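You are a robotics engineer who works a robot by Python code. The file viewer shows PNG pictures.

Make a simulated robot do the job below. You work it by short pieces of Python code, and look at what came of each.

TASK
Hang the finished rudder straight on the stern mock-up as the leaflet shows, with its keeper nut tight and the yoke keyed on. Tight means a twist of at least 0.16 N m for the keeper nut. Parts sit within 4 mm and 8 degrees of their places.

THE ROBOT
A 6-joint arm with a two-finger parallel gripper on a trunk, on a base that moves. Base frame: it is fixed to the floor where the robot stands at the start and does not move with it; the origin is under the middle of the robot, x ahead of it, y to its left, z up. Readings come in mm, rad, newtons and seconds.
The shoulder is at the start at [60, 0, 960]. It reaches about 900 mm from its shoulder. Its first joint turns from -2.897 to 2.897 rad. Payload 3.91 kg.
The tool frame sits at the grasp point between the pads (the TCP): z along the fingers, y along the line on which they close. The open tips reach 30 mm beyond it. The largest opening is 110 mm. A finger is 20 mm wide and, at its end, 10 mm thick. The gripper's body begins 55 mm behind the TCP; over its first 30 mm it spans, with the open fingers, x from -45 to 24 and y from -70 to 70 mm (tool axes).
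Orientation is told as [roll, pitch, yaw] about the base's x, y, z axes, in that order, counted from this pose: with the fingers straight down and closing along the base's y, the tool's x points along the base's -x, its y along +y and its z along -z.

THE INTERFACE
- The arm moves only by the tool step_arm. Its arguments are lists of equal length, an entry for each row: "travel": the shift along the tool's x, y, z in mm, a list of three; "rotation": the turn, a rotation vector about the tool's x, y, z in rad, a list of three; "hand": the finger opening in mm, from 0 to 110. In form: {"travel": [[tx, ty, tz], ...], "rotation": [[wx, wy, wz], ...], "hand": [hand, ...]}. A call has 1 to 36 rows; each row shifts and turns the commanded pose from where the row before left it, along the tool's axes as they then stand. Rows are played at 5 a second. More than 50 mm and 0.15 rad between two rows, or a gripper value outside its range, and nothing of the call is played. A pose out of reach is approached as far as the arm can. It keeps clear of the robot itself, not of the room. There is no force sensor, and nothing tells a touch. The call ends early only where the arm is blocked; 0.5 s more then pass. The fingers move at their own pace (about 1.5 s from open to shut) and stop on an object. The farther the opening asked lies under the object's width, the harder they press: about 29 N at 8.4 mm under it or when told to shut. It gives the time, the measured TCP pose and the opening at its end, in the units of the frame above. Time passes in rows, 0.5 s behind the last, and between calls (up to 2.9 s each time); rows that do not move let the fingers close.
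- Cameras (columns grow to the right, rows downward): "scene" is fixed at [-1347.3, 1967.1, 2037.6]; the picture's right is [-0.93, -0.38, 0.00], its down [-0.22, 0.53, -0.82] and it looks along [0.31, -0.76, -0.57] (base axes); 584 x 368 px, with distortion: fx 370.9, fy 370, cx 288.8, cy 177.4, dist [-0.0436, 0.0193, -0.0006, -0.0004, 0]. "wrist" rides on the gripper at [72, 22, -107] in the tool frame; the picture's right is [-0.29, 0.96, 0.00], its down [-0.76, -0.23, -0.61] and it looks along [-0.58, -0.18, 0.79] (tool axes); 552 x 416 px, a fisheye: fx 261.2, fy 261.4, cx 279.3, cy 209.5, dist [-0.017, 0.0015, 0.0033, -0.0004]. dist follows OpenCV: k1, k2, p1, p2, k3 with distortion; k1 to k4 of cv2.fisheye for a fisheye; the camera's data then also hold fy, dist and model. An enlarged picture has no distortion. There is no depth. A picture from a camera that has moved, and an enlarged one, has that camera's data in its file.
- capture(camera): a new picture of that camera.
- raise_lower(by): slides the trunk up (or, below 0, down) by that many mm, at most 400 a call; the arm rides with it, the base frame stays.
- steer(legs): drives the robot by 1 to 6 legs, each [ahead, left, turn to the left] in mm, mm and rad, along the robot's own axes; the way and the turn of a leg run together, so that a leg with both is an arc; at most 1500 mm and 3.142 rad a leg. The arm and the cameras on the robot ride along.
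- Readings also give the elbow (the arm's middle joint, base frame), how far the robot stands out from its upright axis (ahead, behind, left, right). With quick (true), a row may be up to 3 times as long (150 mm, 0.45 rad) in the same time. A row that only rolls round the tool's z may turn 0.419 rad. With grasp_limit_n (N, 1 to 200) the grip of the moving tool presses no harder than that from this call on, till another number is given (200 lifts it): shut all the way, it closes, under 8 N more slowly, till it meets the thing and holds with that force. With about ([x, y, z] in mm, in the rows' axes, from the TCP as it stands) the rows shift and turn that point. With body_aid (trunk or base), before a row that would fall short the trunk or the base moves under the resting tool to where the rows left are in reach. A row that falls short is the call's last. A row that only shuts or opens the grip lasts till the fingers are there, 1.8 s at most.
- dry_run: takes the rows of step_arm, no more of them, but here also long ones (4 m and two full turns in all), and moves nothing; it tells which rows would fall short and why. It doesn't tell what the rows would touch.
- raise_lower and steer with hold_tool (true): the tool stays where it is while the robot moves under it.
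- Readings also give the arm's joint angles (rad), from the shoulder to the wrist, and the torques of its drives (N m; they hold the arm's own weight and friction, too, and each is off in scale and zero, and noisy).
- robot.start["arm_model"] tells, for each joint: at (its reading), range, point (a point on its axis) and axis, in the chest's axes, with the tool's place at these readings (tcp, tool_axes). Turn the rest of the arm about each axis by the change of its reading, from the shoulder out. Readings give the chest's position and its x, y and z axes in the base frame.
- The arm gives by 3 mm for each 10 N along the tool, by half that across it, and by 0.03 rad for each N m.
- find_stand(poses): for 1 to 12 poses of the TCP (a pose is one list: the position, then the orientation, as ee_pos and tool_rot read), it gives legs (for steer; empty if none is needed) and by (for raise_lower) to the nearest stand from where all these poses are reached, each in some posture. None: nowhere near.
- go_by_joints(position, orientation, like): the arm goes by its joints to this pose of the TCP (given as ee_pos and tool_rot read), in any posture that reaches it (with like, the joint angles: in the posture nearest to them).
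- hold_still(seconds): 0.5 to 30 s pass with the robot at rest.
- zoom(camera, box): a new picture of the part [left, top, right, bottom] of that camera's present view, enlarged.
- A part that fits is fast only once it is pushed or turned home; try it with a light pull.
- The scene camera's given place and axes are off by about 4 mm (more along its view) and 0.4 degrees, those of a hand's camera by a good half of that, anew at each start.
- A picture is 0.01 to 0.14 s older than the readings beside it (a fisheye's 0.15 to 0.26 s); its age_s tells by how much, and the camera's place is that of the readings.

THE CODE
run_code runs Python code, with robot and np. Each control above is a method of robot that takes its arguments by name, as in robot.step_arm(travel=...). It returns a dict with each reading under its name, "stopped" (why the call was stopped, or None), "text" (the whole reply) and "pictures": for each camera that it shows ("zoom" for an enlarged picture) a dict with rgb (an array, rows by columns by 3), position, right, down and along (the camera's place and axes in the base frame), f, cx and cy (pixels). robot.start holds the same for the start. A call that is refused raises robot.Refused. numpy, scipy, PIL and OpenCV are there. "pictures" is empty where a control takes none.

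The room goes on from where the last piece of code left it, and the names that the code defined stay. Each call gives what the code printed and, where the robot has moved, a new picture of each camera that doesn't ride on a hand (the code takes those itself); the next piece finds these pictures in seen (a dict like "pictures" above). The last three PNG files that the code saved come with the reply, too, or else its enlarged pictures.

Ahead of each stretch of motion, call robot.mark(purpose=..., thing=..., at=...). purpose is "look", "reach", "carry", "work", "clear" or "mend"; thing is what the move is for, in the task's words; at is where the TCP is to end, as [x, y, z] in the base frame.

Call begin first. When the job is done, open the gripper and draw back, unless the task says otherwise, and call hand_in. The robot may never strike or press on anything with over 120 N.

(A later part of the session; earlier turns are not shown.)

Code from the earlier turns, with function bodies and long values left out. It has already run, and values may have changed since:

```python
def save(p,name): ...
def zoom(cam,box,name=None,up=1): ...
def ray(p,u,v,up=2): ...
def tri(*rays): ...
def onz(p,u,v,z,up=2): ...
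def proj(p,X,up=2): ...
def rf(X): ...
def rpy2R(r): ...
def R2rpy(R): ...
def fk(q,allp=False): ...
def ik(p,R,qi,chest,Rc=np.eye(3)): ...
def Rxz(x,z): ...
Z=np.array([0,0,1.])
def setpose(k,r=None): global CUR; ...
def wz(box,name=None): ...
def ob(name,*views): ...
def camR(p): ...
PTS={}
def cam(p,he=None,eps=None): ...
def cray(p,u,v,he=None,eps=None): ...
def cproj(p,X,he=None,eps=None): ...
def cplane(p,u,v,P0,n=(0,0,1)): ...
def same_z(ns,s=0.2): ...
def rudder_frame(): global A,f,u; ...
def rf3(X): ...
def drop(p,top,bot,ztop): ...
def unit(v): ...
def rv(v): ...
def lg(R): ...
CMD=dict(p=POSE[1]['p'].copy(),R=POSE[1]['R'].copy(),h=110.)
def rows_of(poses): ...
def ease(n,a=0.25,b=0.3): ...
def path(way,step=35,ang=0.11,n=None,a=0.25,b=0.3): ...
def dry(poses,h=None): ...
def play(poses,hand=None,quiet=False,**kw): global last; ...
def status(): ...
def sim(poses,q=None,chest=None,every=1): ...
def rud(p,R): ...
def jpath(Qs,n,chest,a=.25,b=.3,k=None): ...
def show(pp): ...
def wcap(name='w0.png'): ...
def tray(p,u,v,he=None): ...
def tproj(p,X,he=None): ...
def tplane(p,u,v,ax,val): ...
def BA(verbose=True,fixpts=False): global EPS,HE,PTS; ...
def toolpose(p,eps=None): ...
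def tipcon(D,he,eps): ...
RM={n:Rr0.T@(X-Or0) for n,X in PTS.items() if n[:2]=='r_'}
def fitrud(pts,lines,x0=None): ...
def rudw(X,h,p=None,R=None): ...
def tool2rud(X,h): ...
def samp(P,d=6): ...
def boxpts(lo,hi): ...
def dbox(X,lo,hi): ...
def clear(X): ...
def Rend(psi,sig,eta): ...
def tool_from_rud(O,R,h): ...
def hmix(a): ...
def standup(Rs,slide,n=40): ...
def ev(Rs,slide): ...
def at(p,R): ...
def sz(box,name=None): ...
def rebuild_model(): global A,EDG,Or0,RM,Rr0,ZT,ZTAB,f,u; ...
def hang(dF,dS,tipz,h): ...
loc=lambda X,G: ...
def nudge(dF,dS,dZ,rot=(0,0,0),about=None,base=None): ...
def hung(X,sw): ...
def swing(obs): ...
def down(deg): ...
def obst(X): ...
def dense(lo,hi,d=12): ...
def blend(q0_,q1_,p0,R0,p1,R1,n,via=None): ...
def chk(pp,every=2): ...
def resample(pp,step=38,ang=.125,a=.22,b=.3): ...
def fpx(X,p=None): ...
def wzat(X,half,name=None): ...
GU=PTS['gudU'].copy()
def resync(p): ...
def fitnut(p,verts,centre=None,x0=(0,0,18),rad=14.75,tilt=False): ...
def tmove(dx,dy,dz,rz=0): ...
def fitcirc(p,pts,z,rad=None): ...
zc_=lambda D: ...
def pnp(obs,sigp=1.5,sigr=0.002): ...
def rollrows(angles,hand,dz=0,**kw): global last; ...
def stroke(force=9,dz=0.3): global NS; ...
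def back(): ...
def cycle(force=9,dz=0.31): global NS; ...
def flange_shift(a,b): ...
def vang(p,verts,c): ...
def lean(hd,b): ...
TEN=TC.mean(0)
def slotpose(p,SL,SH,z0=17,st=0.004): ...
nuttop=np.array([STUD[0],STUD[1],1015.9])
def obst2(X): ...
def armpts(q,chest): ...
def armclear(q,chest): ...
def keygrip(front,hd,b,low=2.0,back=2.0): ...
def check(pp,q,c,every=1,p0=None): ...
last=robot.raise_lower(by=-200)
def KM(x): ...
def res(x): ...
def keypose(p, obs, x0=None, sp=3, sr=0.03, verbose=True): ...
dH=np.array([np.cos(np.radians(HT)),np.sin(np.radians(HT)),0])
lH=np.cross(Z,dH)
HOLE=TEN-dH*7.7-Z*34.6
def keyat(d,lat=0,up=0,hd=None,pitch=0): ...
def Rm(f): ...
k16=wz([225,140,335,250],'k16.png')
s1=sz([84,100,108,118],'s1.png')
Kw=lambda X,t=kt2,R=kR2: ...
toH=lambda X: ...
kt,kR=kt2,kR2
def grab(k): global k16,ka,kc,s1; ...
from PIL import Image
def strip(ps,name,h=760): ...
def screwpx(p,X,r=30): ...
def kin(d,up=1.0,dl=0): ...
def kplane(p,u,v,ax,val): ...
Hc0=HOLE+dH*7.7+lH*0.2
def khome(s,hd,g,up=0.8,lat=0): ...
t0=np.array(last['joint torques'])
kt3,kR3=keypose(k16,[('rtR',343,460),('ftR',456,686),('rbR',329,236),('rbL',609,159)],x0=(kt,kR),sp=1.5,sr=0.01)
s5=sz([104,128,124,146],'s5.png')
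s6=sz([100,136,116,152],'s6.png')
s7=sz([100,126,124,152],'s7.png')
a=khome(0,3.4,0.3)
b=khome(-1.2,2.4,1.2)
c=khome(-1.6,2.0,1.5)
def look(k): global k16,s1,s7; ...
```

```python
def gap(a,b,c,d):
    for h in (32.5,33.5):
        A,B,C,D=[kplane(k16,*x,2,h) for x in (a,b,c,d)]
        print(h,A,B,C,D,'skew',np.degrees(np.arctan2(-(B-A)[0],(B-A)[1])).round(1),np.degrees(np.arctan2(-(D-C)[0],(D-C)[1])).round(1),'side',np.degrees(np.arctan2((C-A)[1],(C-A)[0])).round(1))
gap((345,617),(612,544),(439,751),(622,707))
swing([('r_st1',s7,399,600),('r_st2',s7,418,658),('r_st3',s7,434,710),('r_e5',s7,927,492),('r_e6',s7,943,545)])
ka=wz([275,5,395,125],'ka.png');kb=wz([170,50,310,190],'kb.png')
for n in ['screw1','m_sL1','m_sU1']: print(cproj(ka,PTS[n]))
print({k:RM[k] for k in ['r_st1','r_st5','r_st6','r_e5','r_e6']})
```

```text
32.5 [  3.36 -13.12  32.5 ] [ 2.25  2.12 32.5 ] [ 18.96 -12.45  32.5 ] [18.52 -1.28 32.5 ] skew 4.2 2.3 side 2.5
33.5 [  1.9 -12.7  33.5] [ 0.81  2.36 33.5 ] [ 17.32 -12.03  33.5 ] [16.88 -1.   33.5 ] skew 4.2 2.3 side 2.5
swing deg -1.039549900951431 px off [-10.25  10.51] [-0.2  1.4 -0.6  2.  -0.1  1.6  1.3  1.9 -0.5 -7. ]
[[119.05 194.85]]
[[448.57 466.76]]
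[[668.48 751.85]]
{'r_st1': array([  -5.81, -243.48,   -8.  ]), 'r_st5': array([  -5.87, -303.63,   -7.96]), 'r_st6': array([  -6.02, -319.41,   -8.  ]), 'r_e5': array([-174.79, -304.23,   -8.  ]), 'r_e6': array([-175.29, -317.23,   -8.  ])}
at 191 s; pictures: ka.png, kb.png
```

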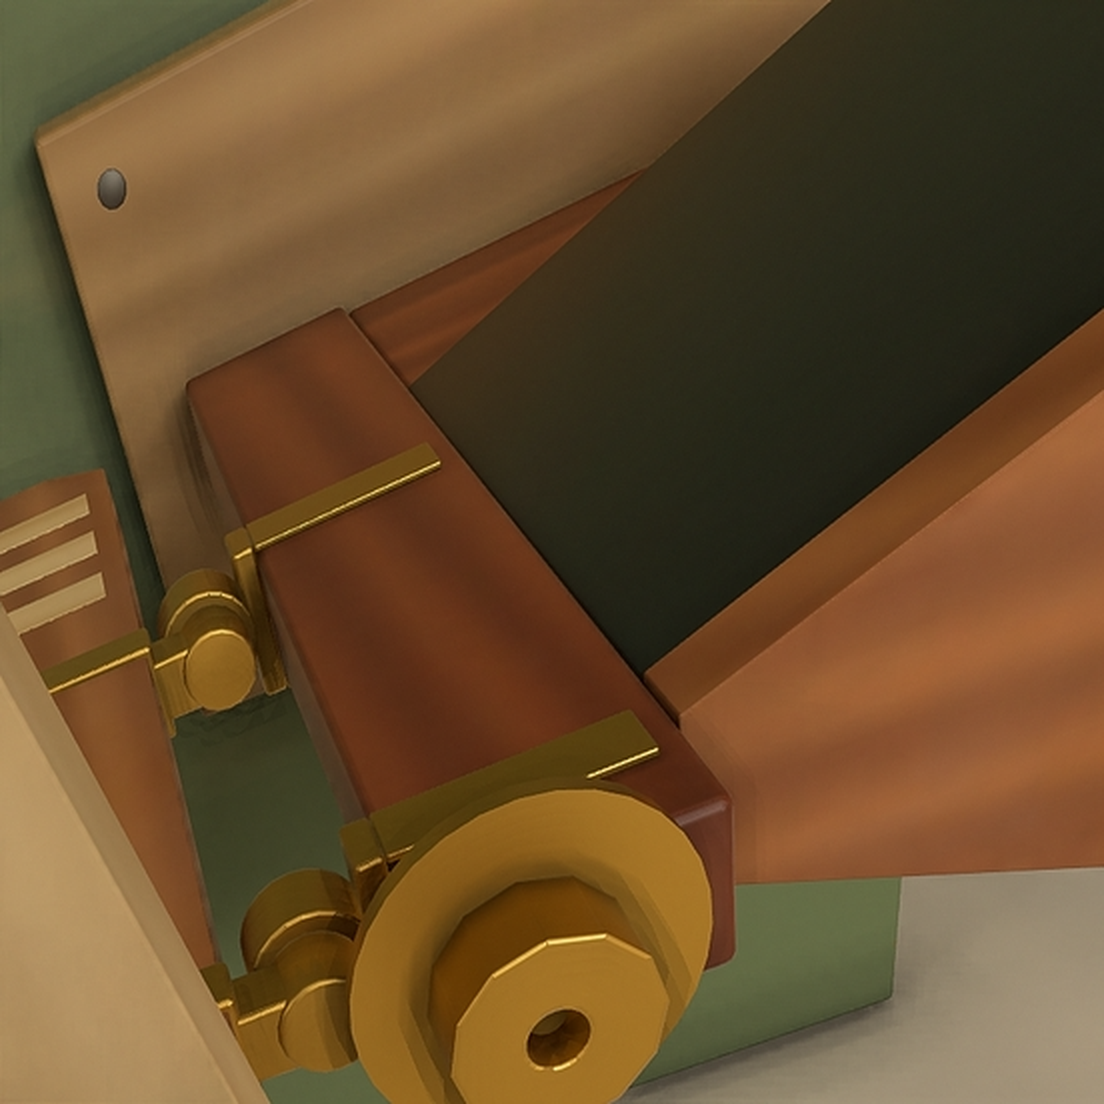

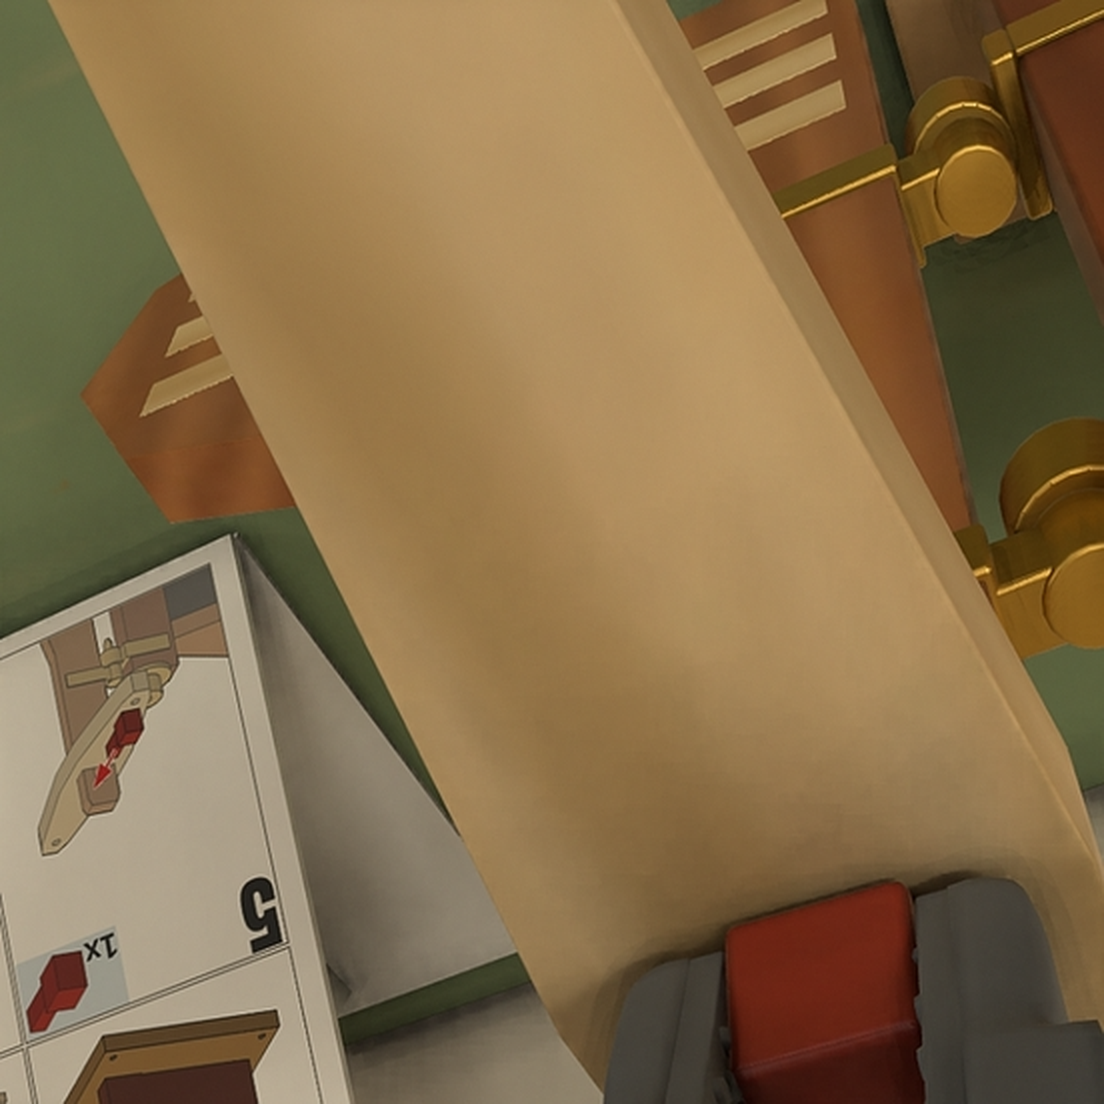

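```python
tp,tR=pnp([('screw1',ka,112,189),('m_sL1',ka,440,464),('m_sU1',ka,657,749),(nuttop,ka,559,1040)])
print(tp-CMD['p'],lg(tR@CMD['R'].T)*1000)
hdg=lambda a,b:np.degrees(np.arctan2((b-a)[1],(b-a)[0]))
z1=hung(RM['r_st1'],0)[0][2];z2=hung(RM['r_st2'],0)[0][2];z3=hung(RM['r_st3'],0)[0][2]
a=cplane(kb,140,417,z1);b=cplane(kb,845,107,z1);print('stripe top',a,b,hdg(a,b))
a=cplane(kb,154,386,z2);b=cplane(kb,842,80,z2);print('stripe bottom',hdg(a,b))
a=cplane(kb,165,357,z3);b=cplane(kb,836,56,z3);print('stripe2 top',hdg(a,b))
zb=PTS['screw1'][2]
print('board edge',hdg(cplane(ka,38,146,zb),cplane(ka,316,0,zb)),'post foot',hdg(cplane(ka,353,316,zb),cplane(ka,647,167,zb)))
print('screws',hdg(PTS['screw3'],PTS['screw4']), hdg(PTS['screw1'],PTS['screw3']))
print('key in hole frame',toH(Kw([[0,0,0],[35.1,0,0]],kt3,kR3)))
def tw(p,u,v,z): return toH(cplane(p,u,v,z))[0]
print('tenon top',[tw(k16,u,v,TEN[2]).round(1) for u,v in [(345,617),(612,544),(439,751),(622,707)]])
```

```text
pnp eps [0.53 1.41 0.01] [ 0.48 -1.88  0.31] res [-0.3  1.2  0.6 -0.8  1.1  0.2 -1.1 -0.3]
[ 1.69  0.58 -0.05] [-0.92  5.54 -1.58]
stripe top [626.49 284.5  810.98] [610.67 452.57 810.98] 95.3784975384026
stripe bottom 95.4237441516272
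stripe2 top 95.4254672791229
board edge 95.64670361317027 post foot 97.0684728483111
screws 96.14920602566677 6.214633537678633
key in hole frame [[-1.68  1.41  0.92]
 [33.24 -2.12  0.71]]
tenon top [array([ -1.1, -11.2,  34.6]), array([-0.7,  3.9, 34.6]), array([ 14.1, -11.9,  34.6]), array([14.7, -1. , 34.6])]
at 191 s; pictures: none, as the robot has not moved
```

```python
play([khome(-1.2,3.2,1.2,0.7),khome(-0.7,4.6,0.8,0.55),khome(-0.2,5.7,0.4,0.4),khome(0,6.1,0.2,0.3),khome(0,6.1,0.2,0.3),khome(0,6.1,0.2,0.3)])
print(np.array(last['joint torques'])-t0)
look(47)
```

```text
t 192.6 stopped None pos [ 594.4  432.  1105.6] err [ 0.76 -0.6   0.44] rot err mrad [ 1.5   0.25 -3.97] grip 17.0
   q [ 0.18  0.43  0.    0.91  0.09  1.55 -0.29] tau [  1.77 -14.01  -0.03  -7.51  -0.31  -0.31   0.08] chest [32.1, 509.2, 912.4]
[ 0.76  0.9  -0.07  0.01 -0.5   0.05  0.09]
at 193 s; pictures: scene, k16.png, s1.png, s7.png
```

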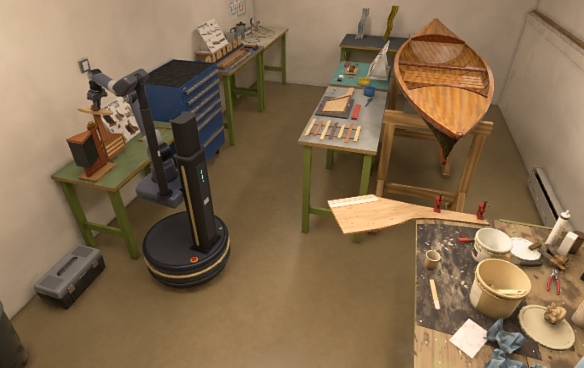

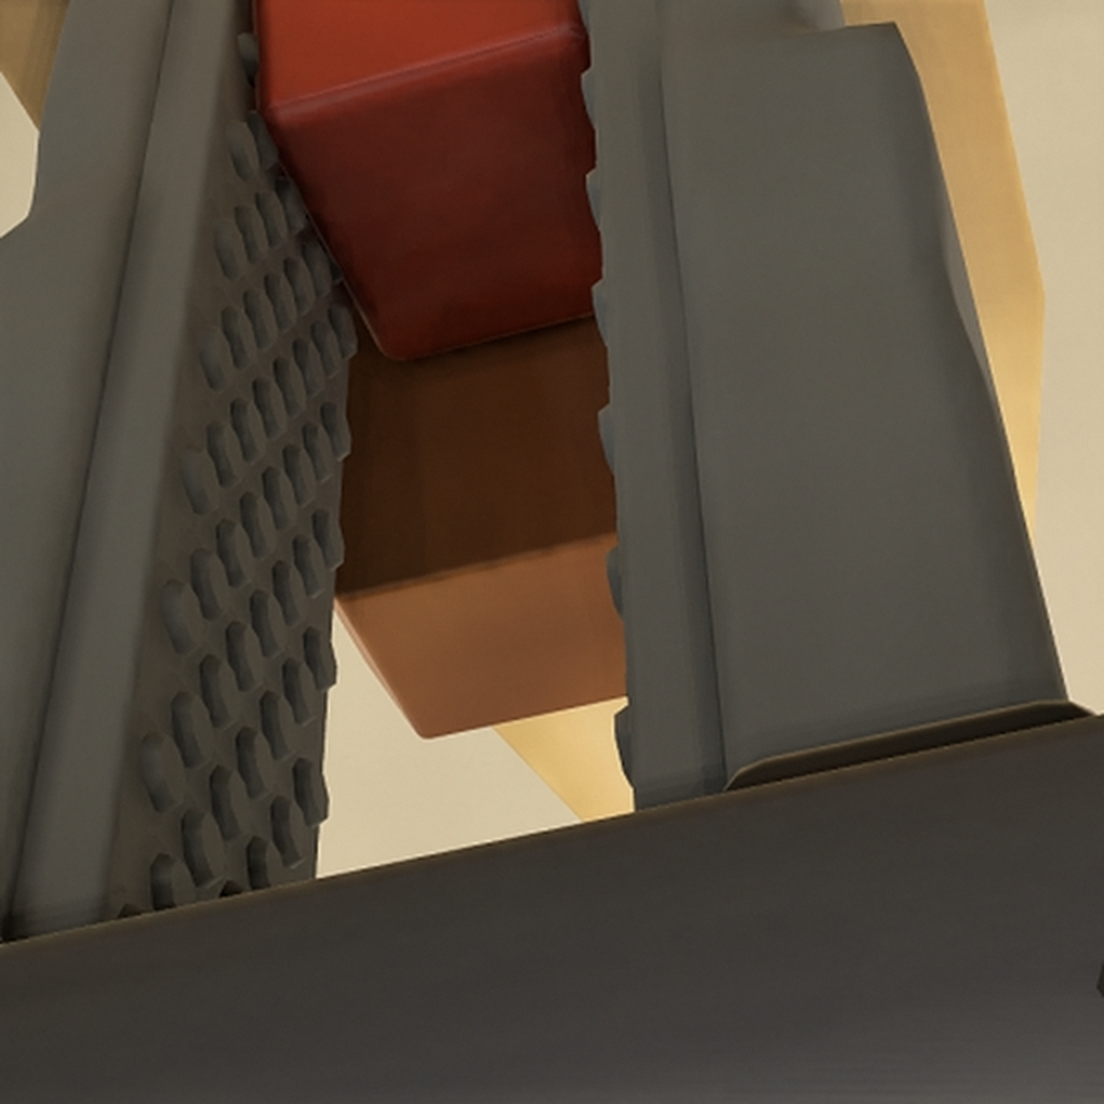

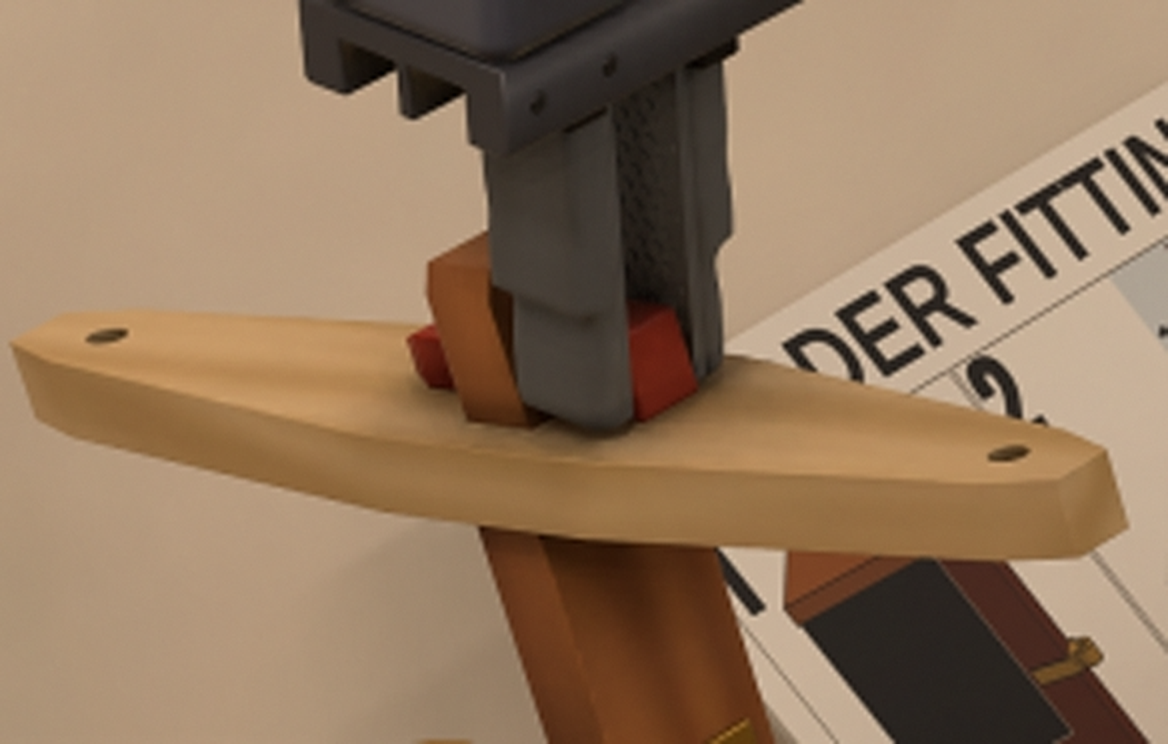

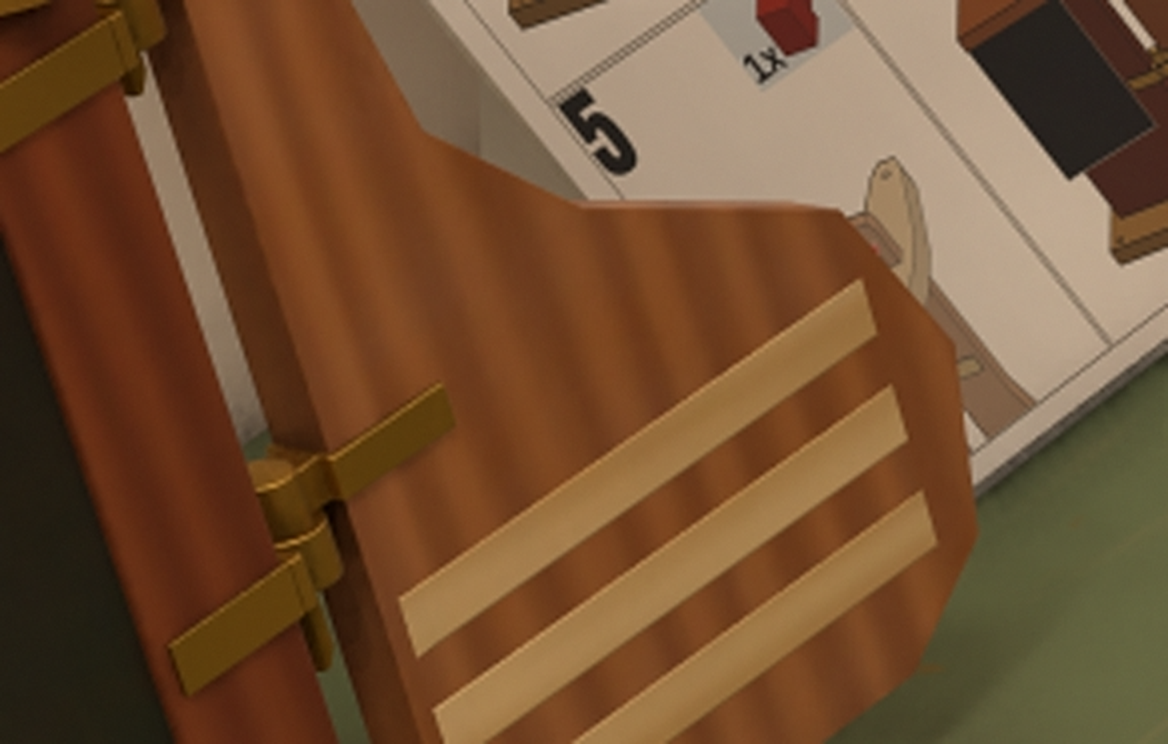

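```python
gap((342,598),(614,531),(423,739),(624,697))
ka=wz([275,5,395,125],'ka.png');kb=wz([170,50,310,190],'kb.png');kc=wz([255,195,305,245],'kc.png')
im=np.clip((kc['rgb'].astype(float)/255)**0.5*300-20,0,255).astype(np.uint8);Image.fromarray(im).resize((im.shape[1]*2,im.shape[0]*2),Image.LANCZOS).save('kc.png')
swing([('r_st1',s7,399,600),('r_st2',s7,418,658),('r_st3',s7,434,710),('r_e5',s7,922,491),('r_e6',s7,938,544)])
```

```text
32.5 [  1.55 -12.7   32.5 ] [ 1.12  2.51 32.5 ] [ 17.29 -12.92  32.5 ] [17.5  -0.92 32.5 ] skew 1.6 -1.0 side -0.8
33.5 [  0.11 -12.28  33.5 ] [-0.31  2.75 33.5 ] [ 15.66 -12.5   33.5 ] [15.88 -0.64 33.5 ] skew 1.6 -1.0 side -0.8
swing deg -0.5277111234348278 px off [-9.77 10.71] [-0.2  1.4 -0.6  1.9 -0.1  1.6  1.3  2.  -0.5 -6.9]
at 193 s; pictures: ka.png, kb.png, kc.png
```

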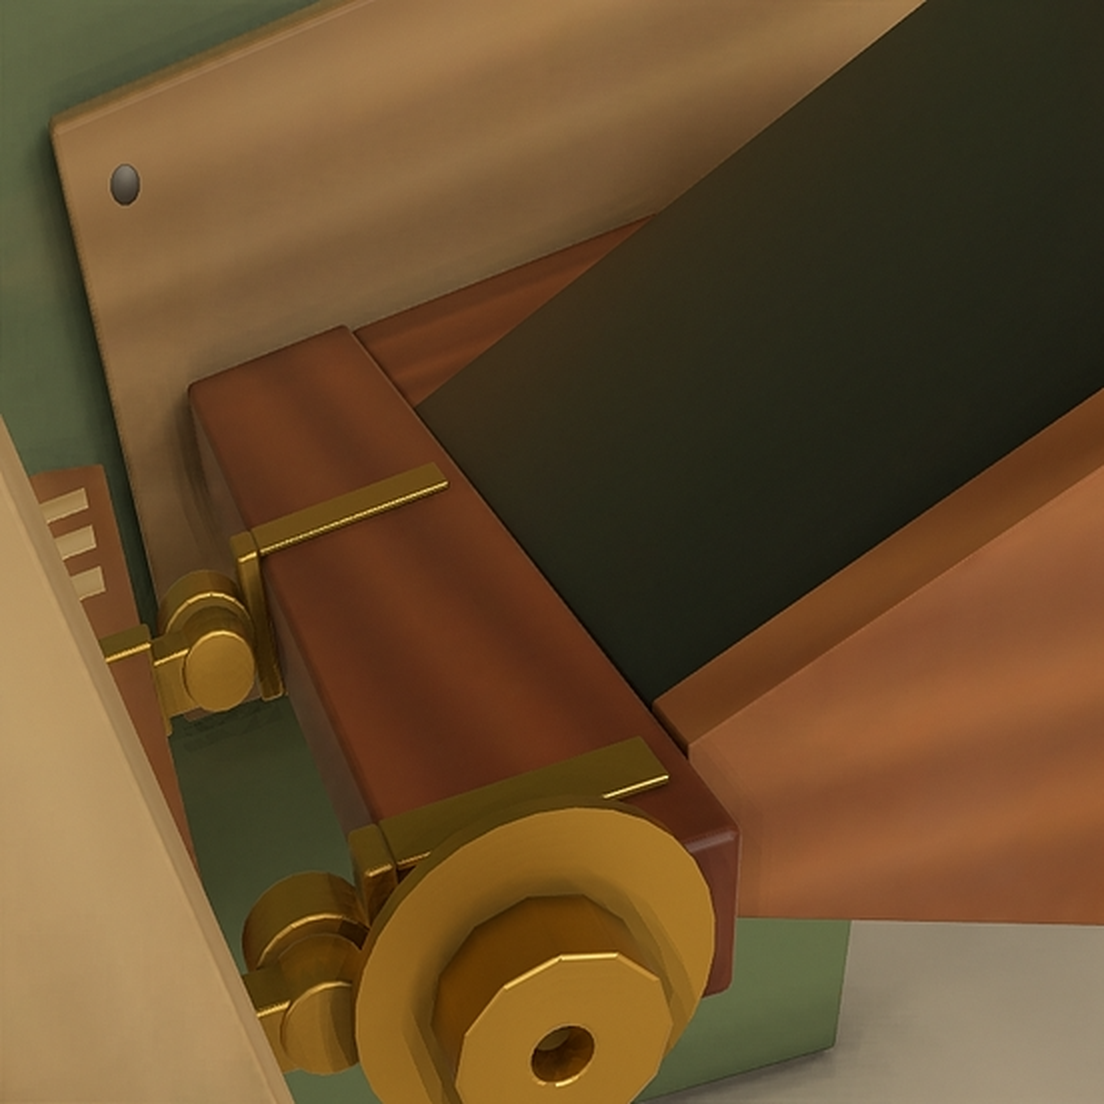

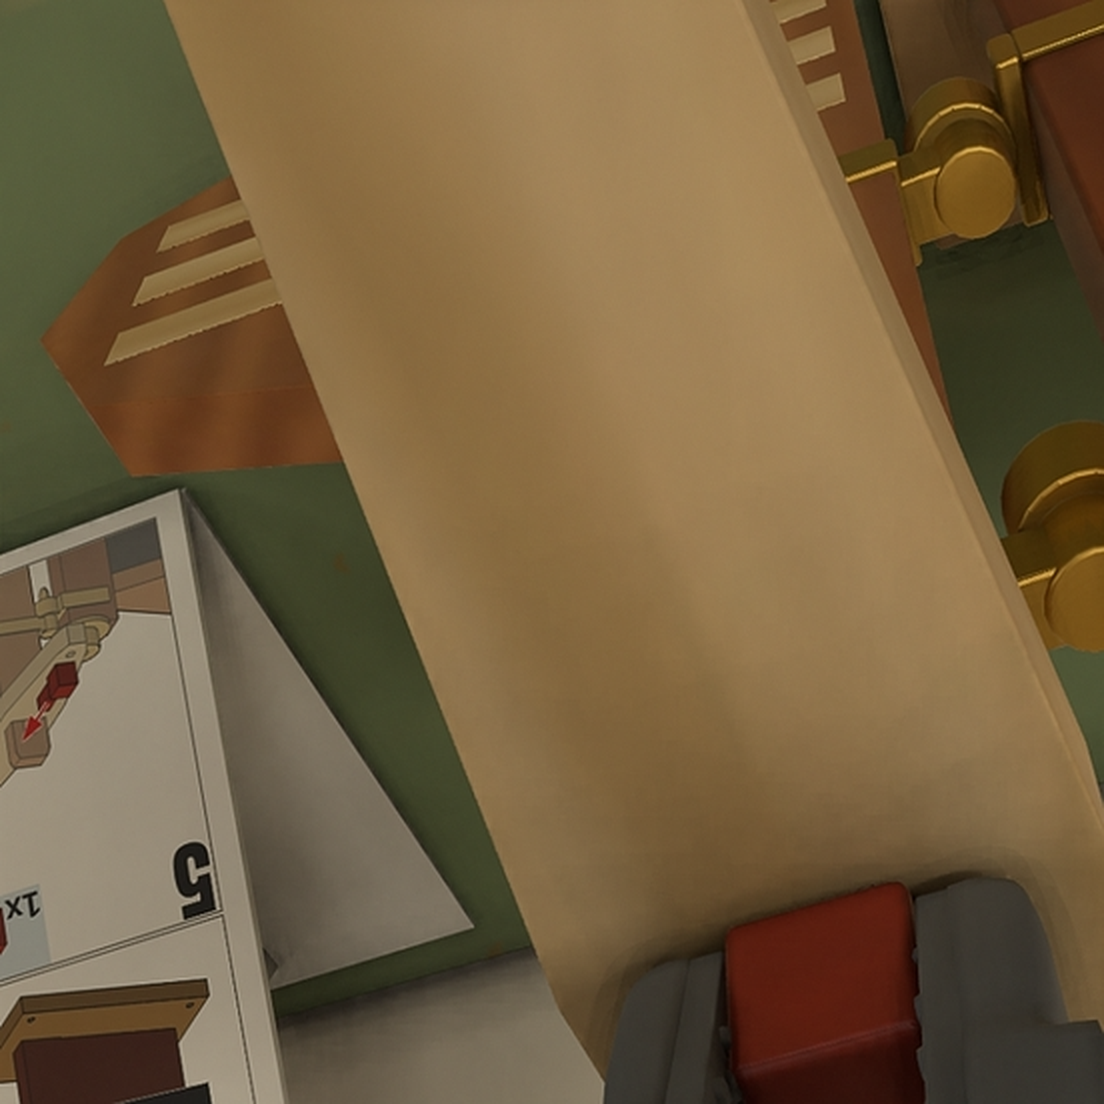

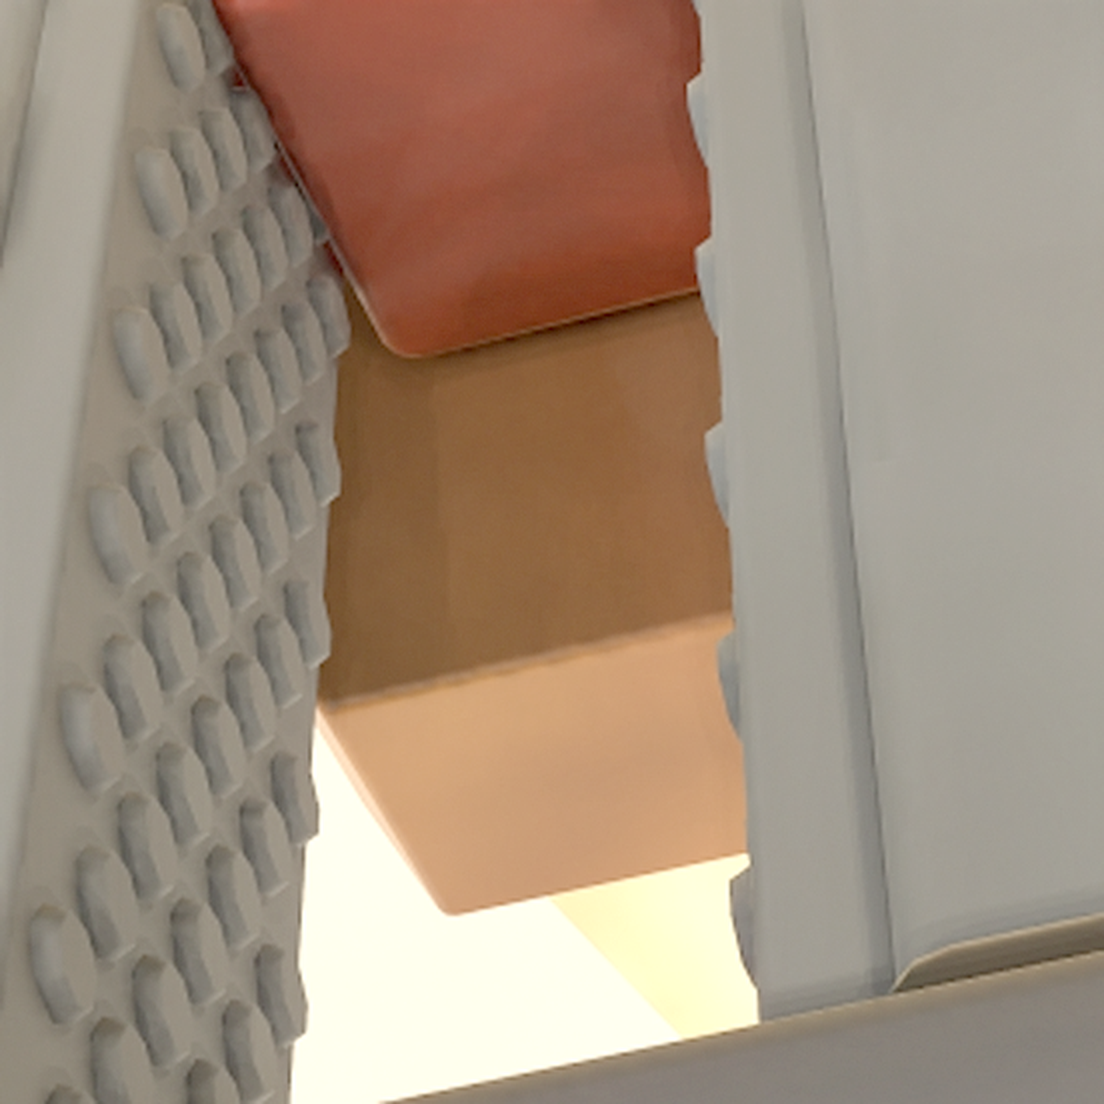

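```python
p0,R0=CMD['p'].copy(),CMD['R'].copy()
pE=p0-dH*135+Z*95
robot.mark(purpose='clear',thing='red key',at=pE.round().tolist())
play([(p0,R0)]*2,hand=[32,32],quiet=True);print(last['grip_width'])
if last['grip_width']>26:
    pp=path([(p0-R0[:,2]*14-dH*1.5,R0),(p0-dH*35+Z*55,R0),(pE,R0)],step=30,a=.4)
    print([(p-p0).round(1) for p,R in pp[:3]])
    play(pp+[pp[-1]],hand=[32,36]+[60]*(len(pp)-1))
setpose(48);w=wcap();s1=sz([84,100,108,118],'s1.png');s4=sz([74,96,134,176],'s4.png')
```

```text
32.0
[array([-1.3, -0.2,  3.9]), array([-5.9, -0.8, 15.2]), array([-16.3,  -2.2,  33.6])]
t 196.0 stopped None pos [ 460.   415.3 1201.9] err [0.24 0.09 1.74] rot err mrad [ 1.5   0.25 -3.97] grip 59.8
   q [ 0.3   0.13  0.    0.98  0.12  1.79 -0.38] tau [ 0.5  -8.24 -0.21 -7.68  0.08 -0.14  0.06] chest [31.8, 509.0, 912.4]
at 196 s; pictures: scene, w0.png, s1.png, s4.png
```

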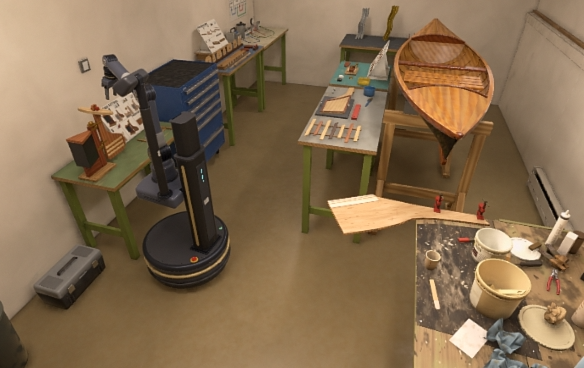

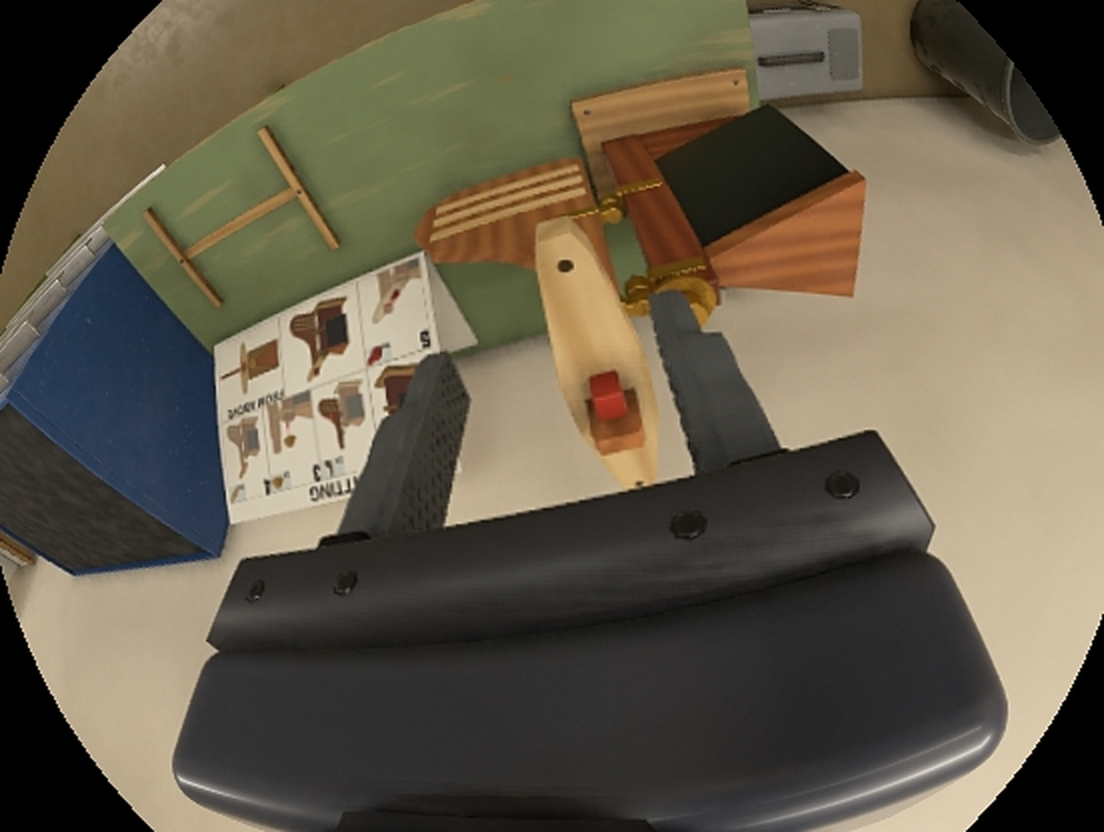

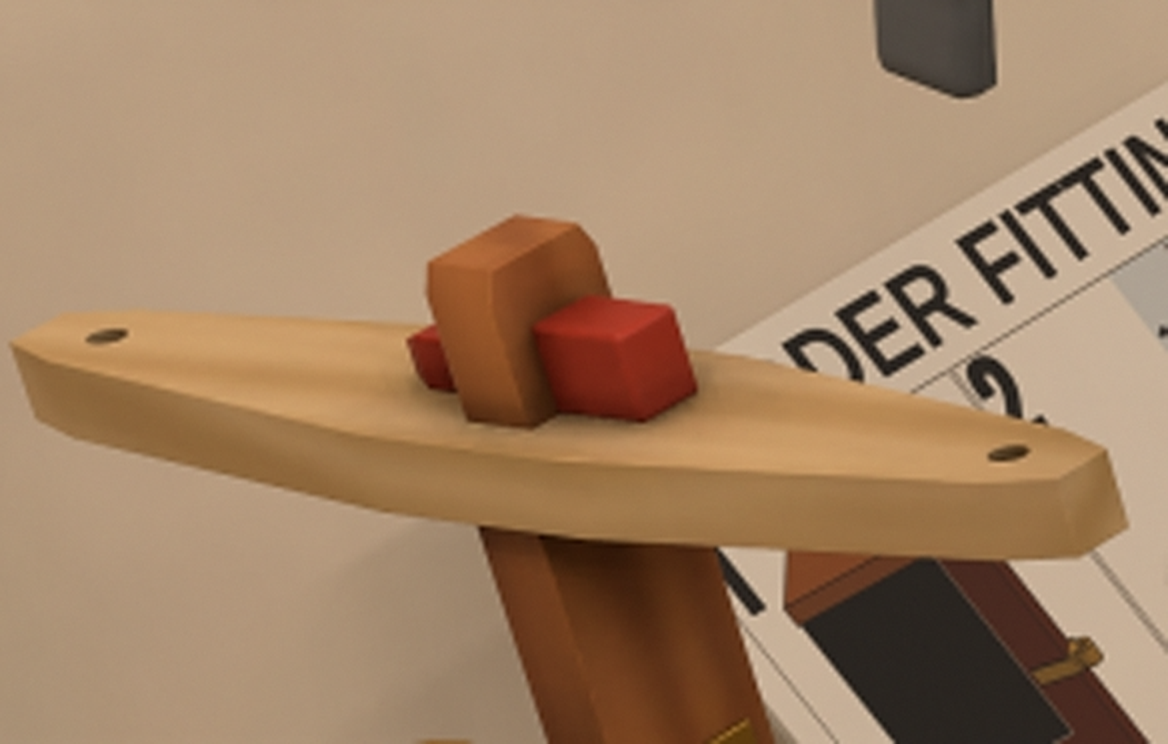

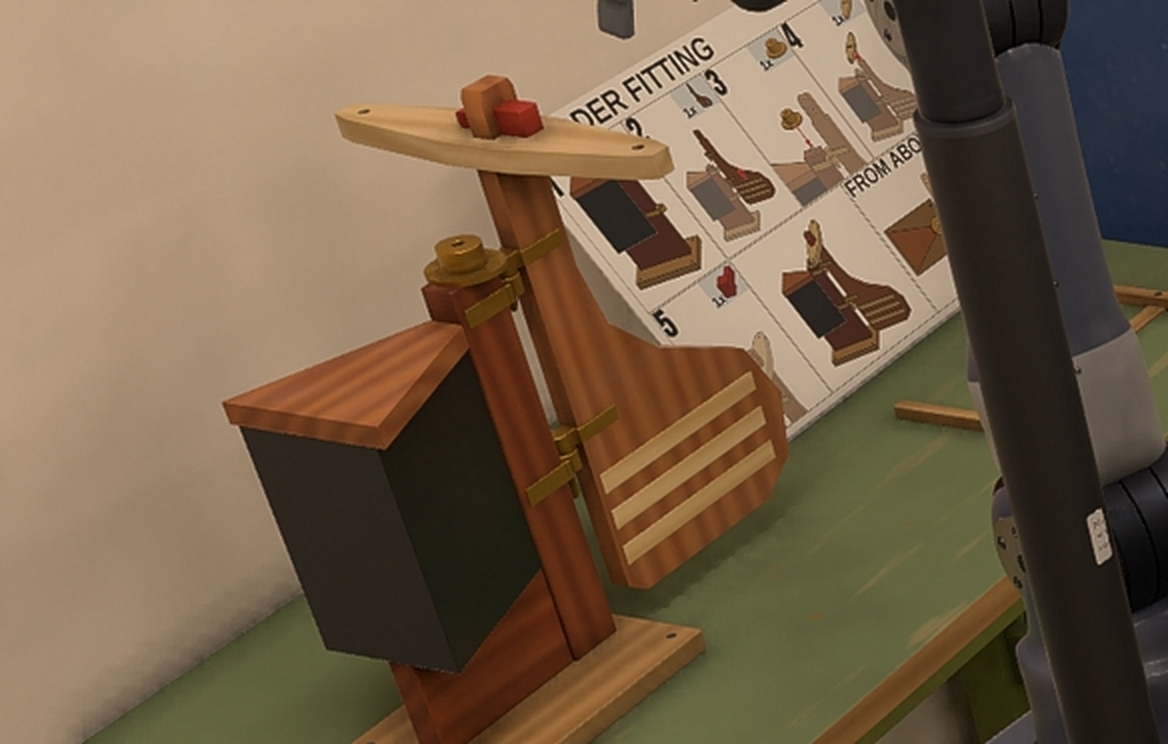

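```python
ka=wz([100,120,225,215],'ka.png');kb=wz([200,25,385,160],'kb.png');kc=wz([270,165,345,245],'kc.png')
s7=sz([100,126,124,152],None)
```

```text
at 196 s; pictures: ka.png, kb.png, kc.png
```

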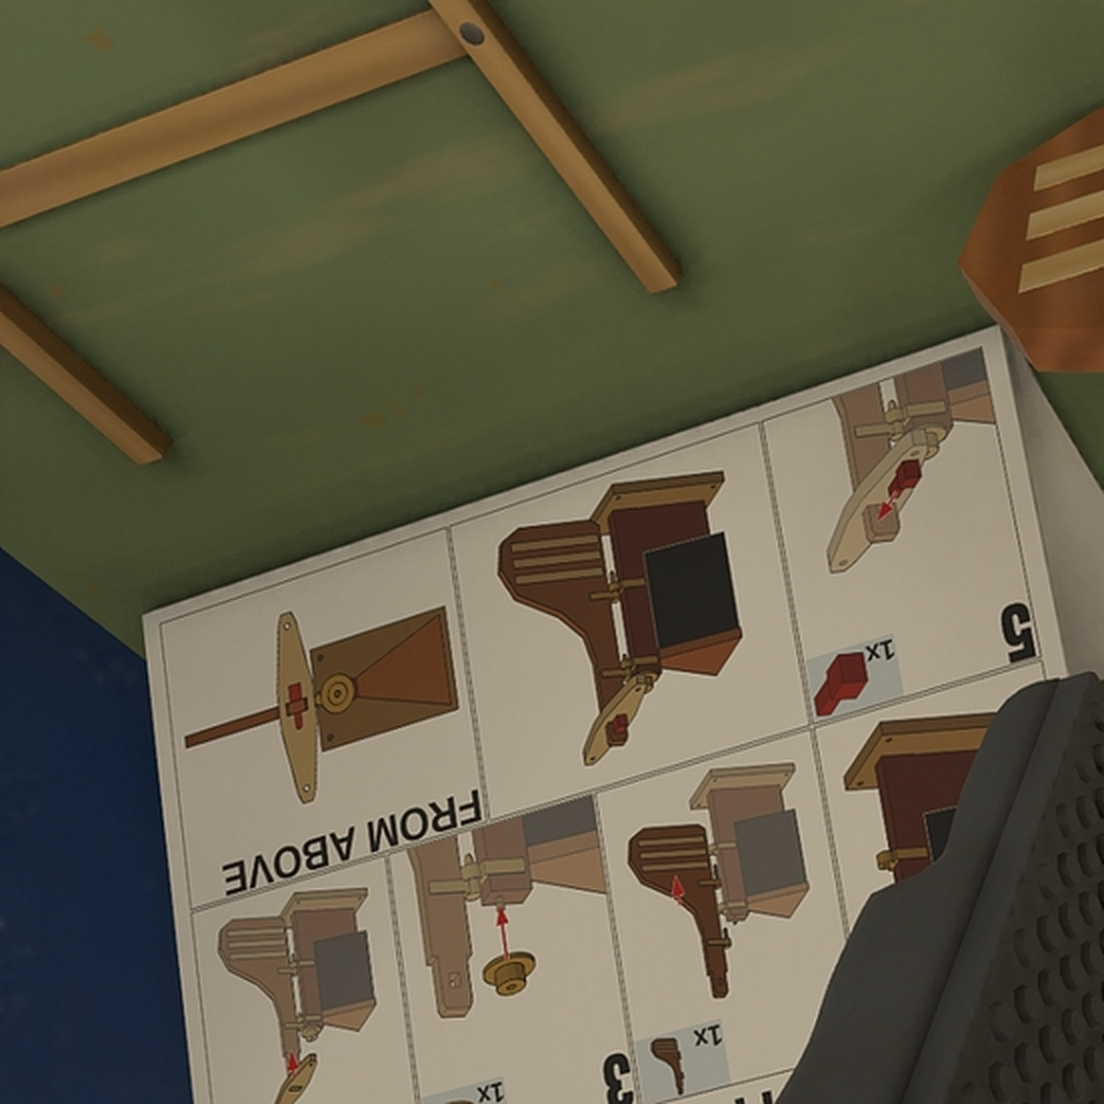

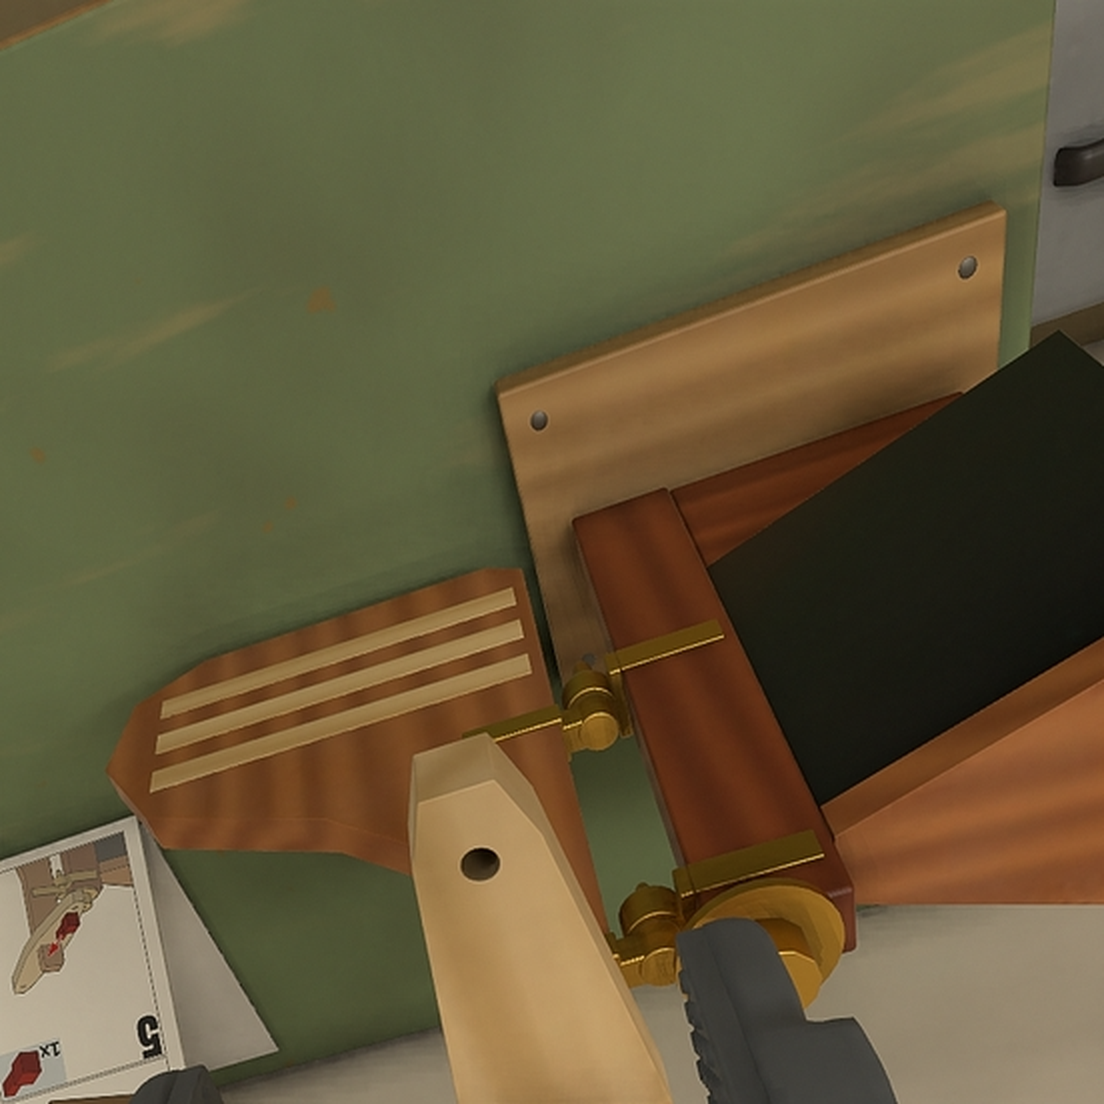

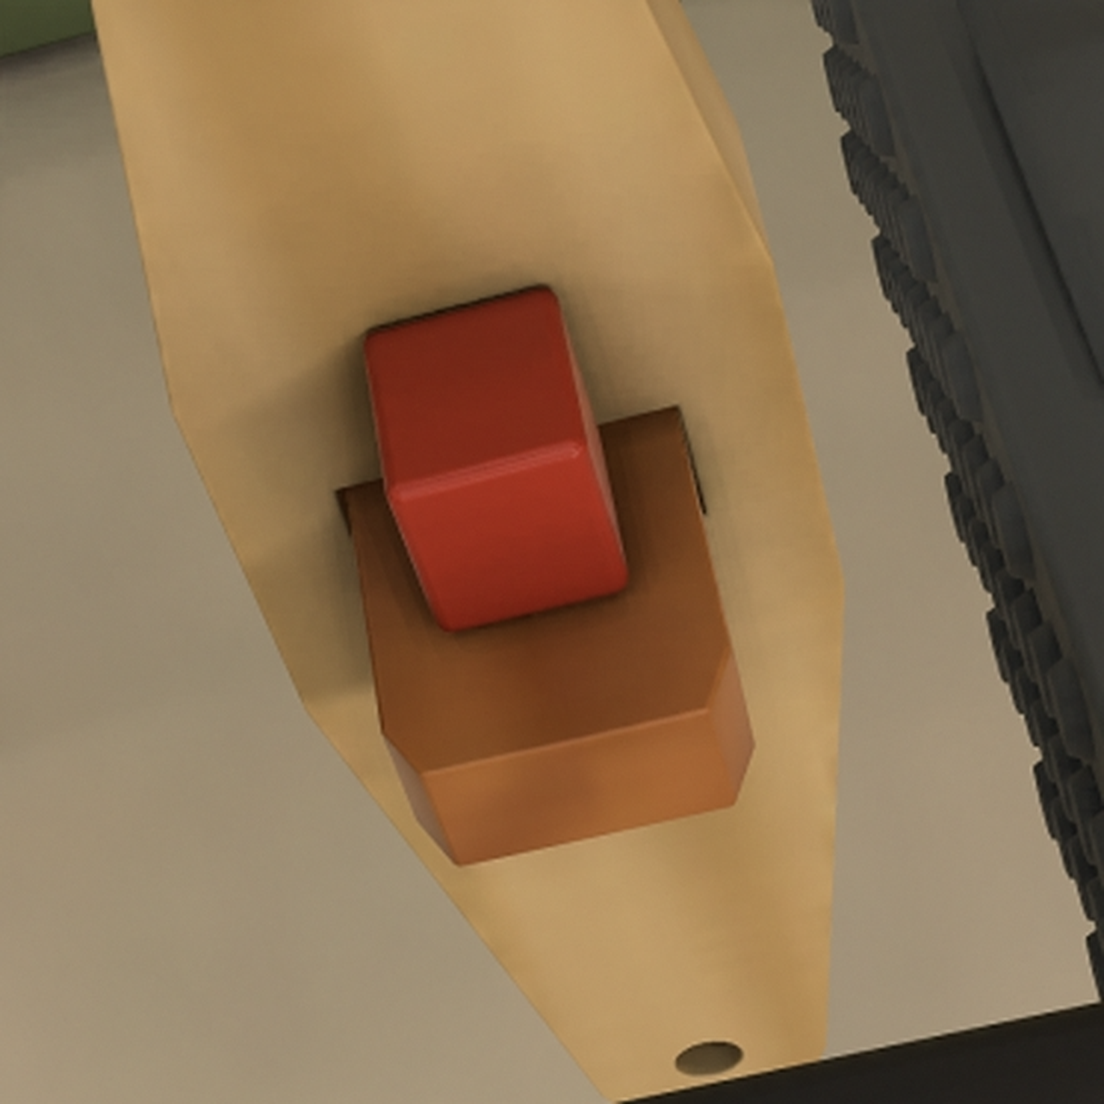

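```python
zb=PTS['screw1'][2]
print('mock-up',hdg(cplane(kb,539,420,zb),cplane(kb,967,267,zb)))
print('rudder',hdg(cplane(kb,150,792,z1),cplane(kb,531,672,z1)))
print('yoke',hdg(cplane(kb,480,864,1072),cplane(kc,709,1058,1072))+90)
print('key',hdg(cplane(kc,390,497,1090.9),cplane(kc,580,445,1090.9)),'head front vs tenon face',toH(cplane(kc,445,633,1090.9)),toH(cplane(kc,425,773,TEN[2])))
```

```text
mock-up 96.07442698310395
rudder 95.69430778037652
yoke 96.48243800054743
key 98.19598126180605 head front vs tenon face [[-1.04 -7.55 19.05]] [[ -2.34 -11.23  34.6 ]]
at 196 s; pictures: none, as the robot has not moved
```

Request:
hand_in()

```text
Handed in.
```

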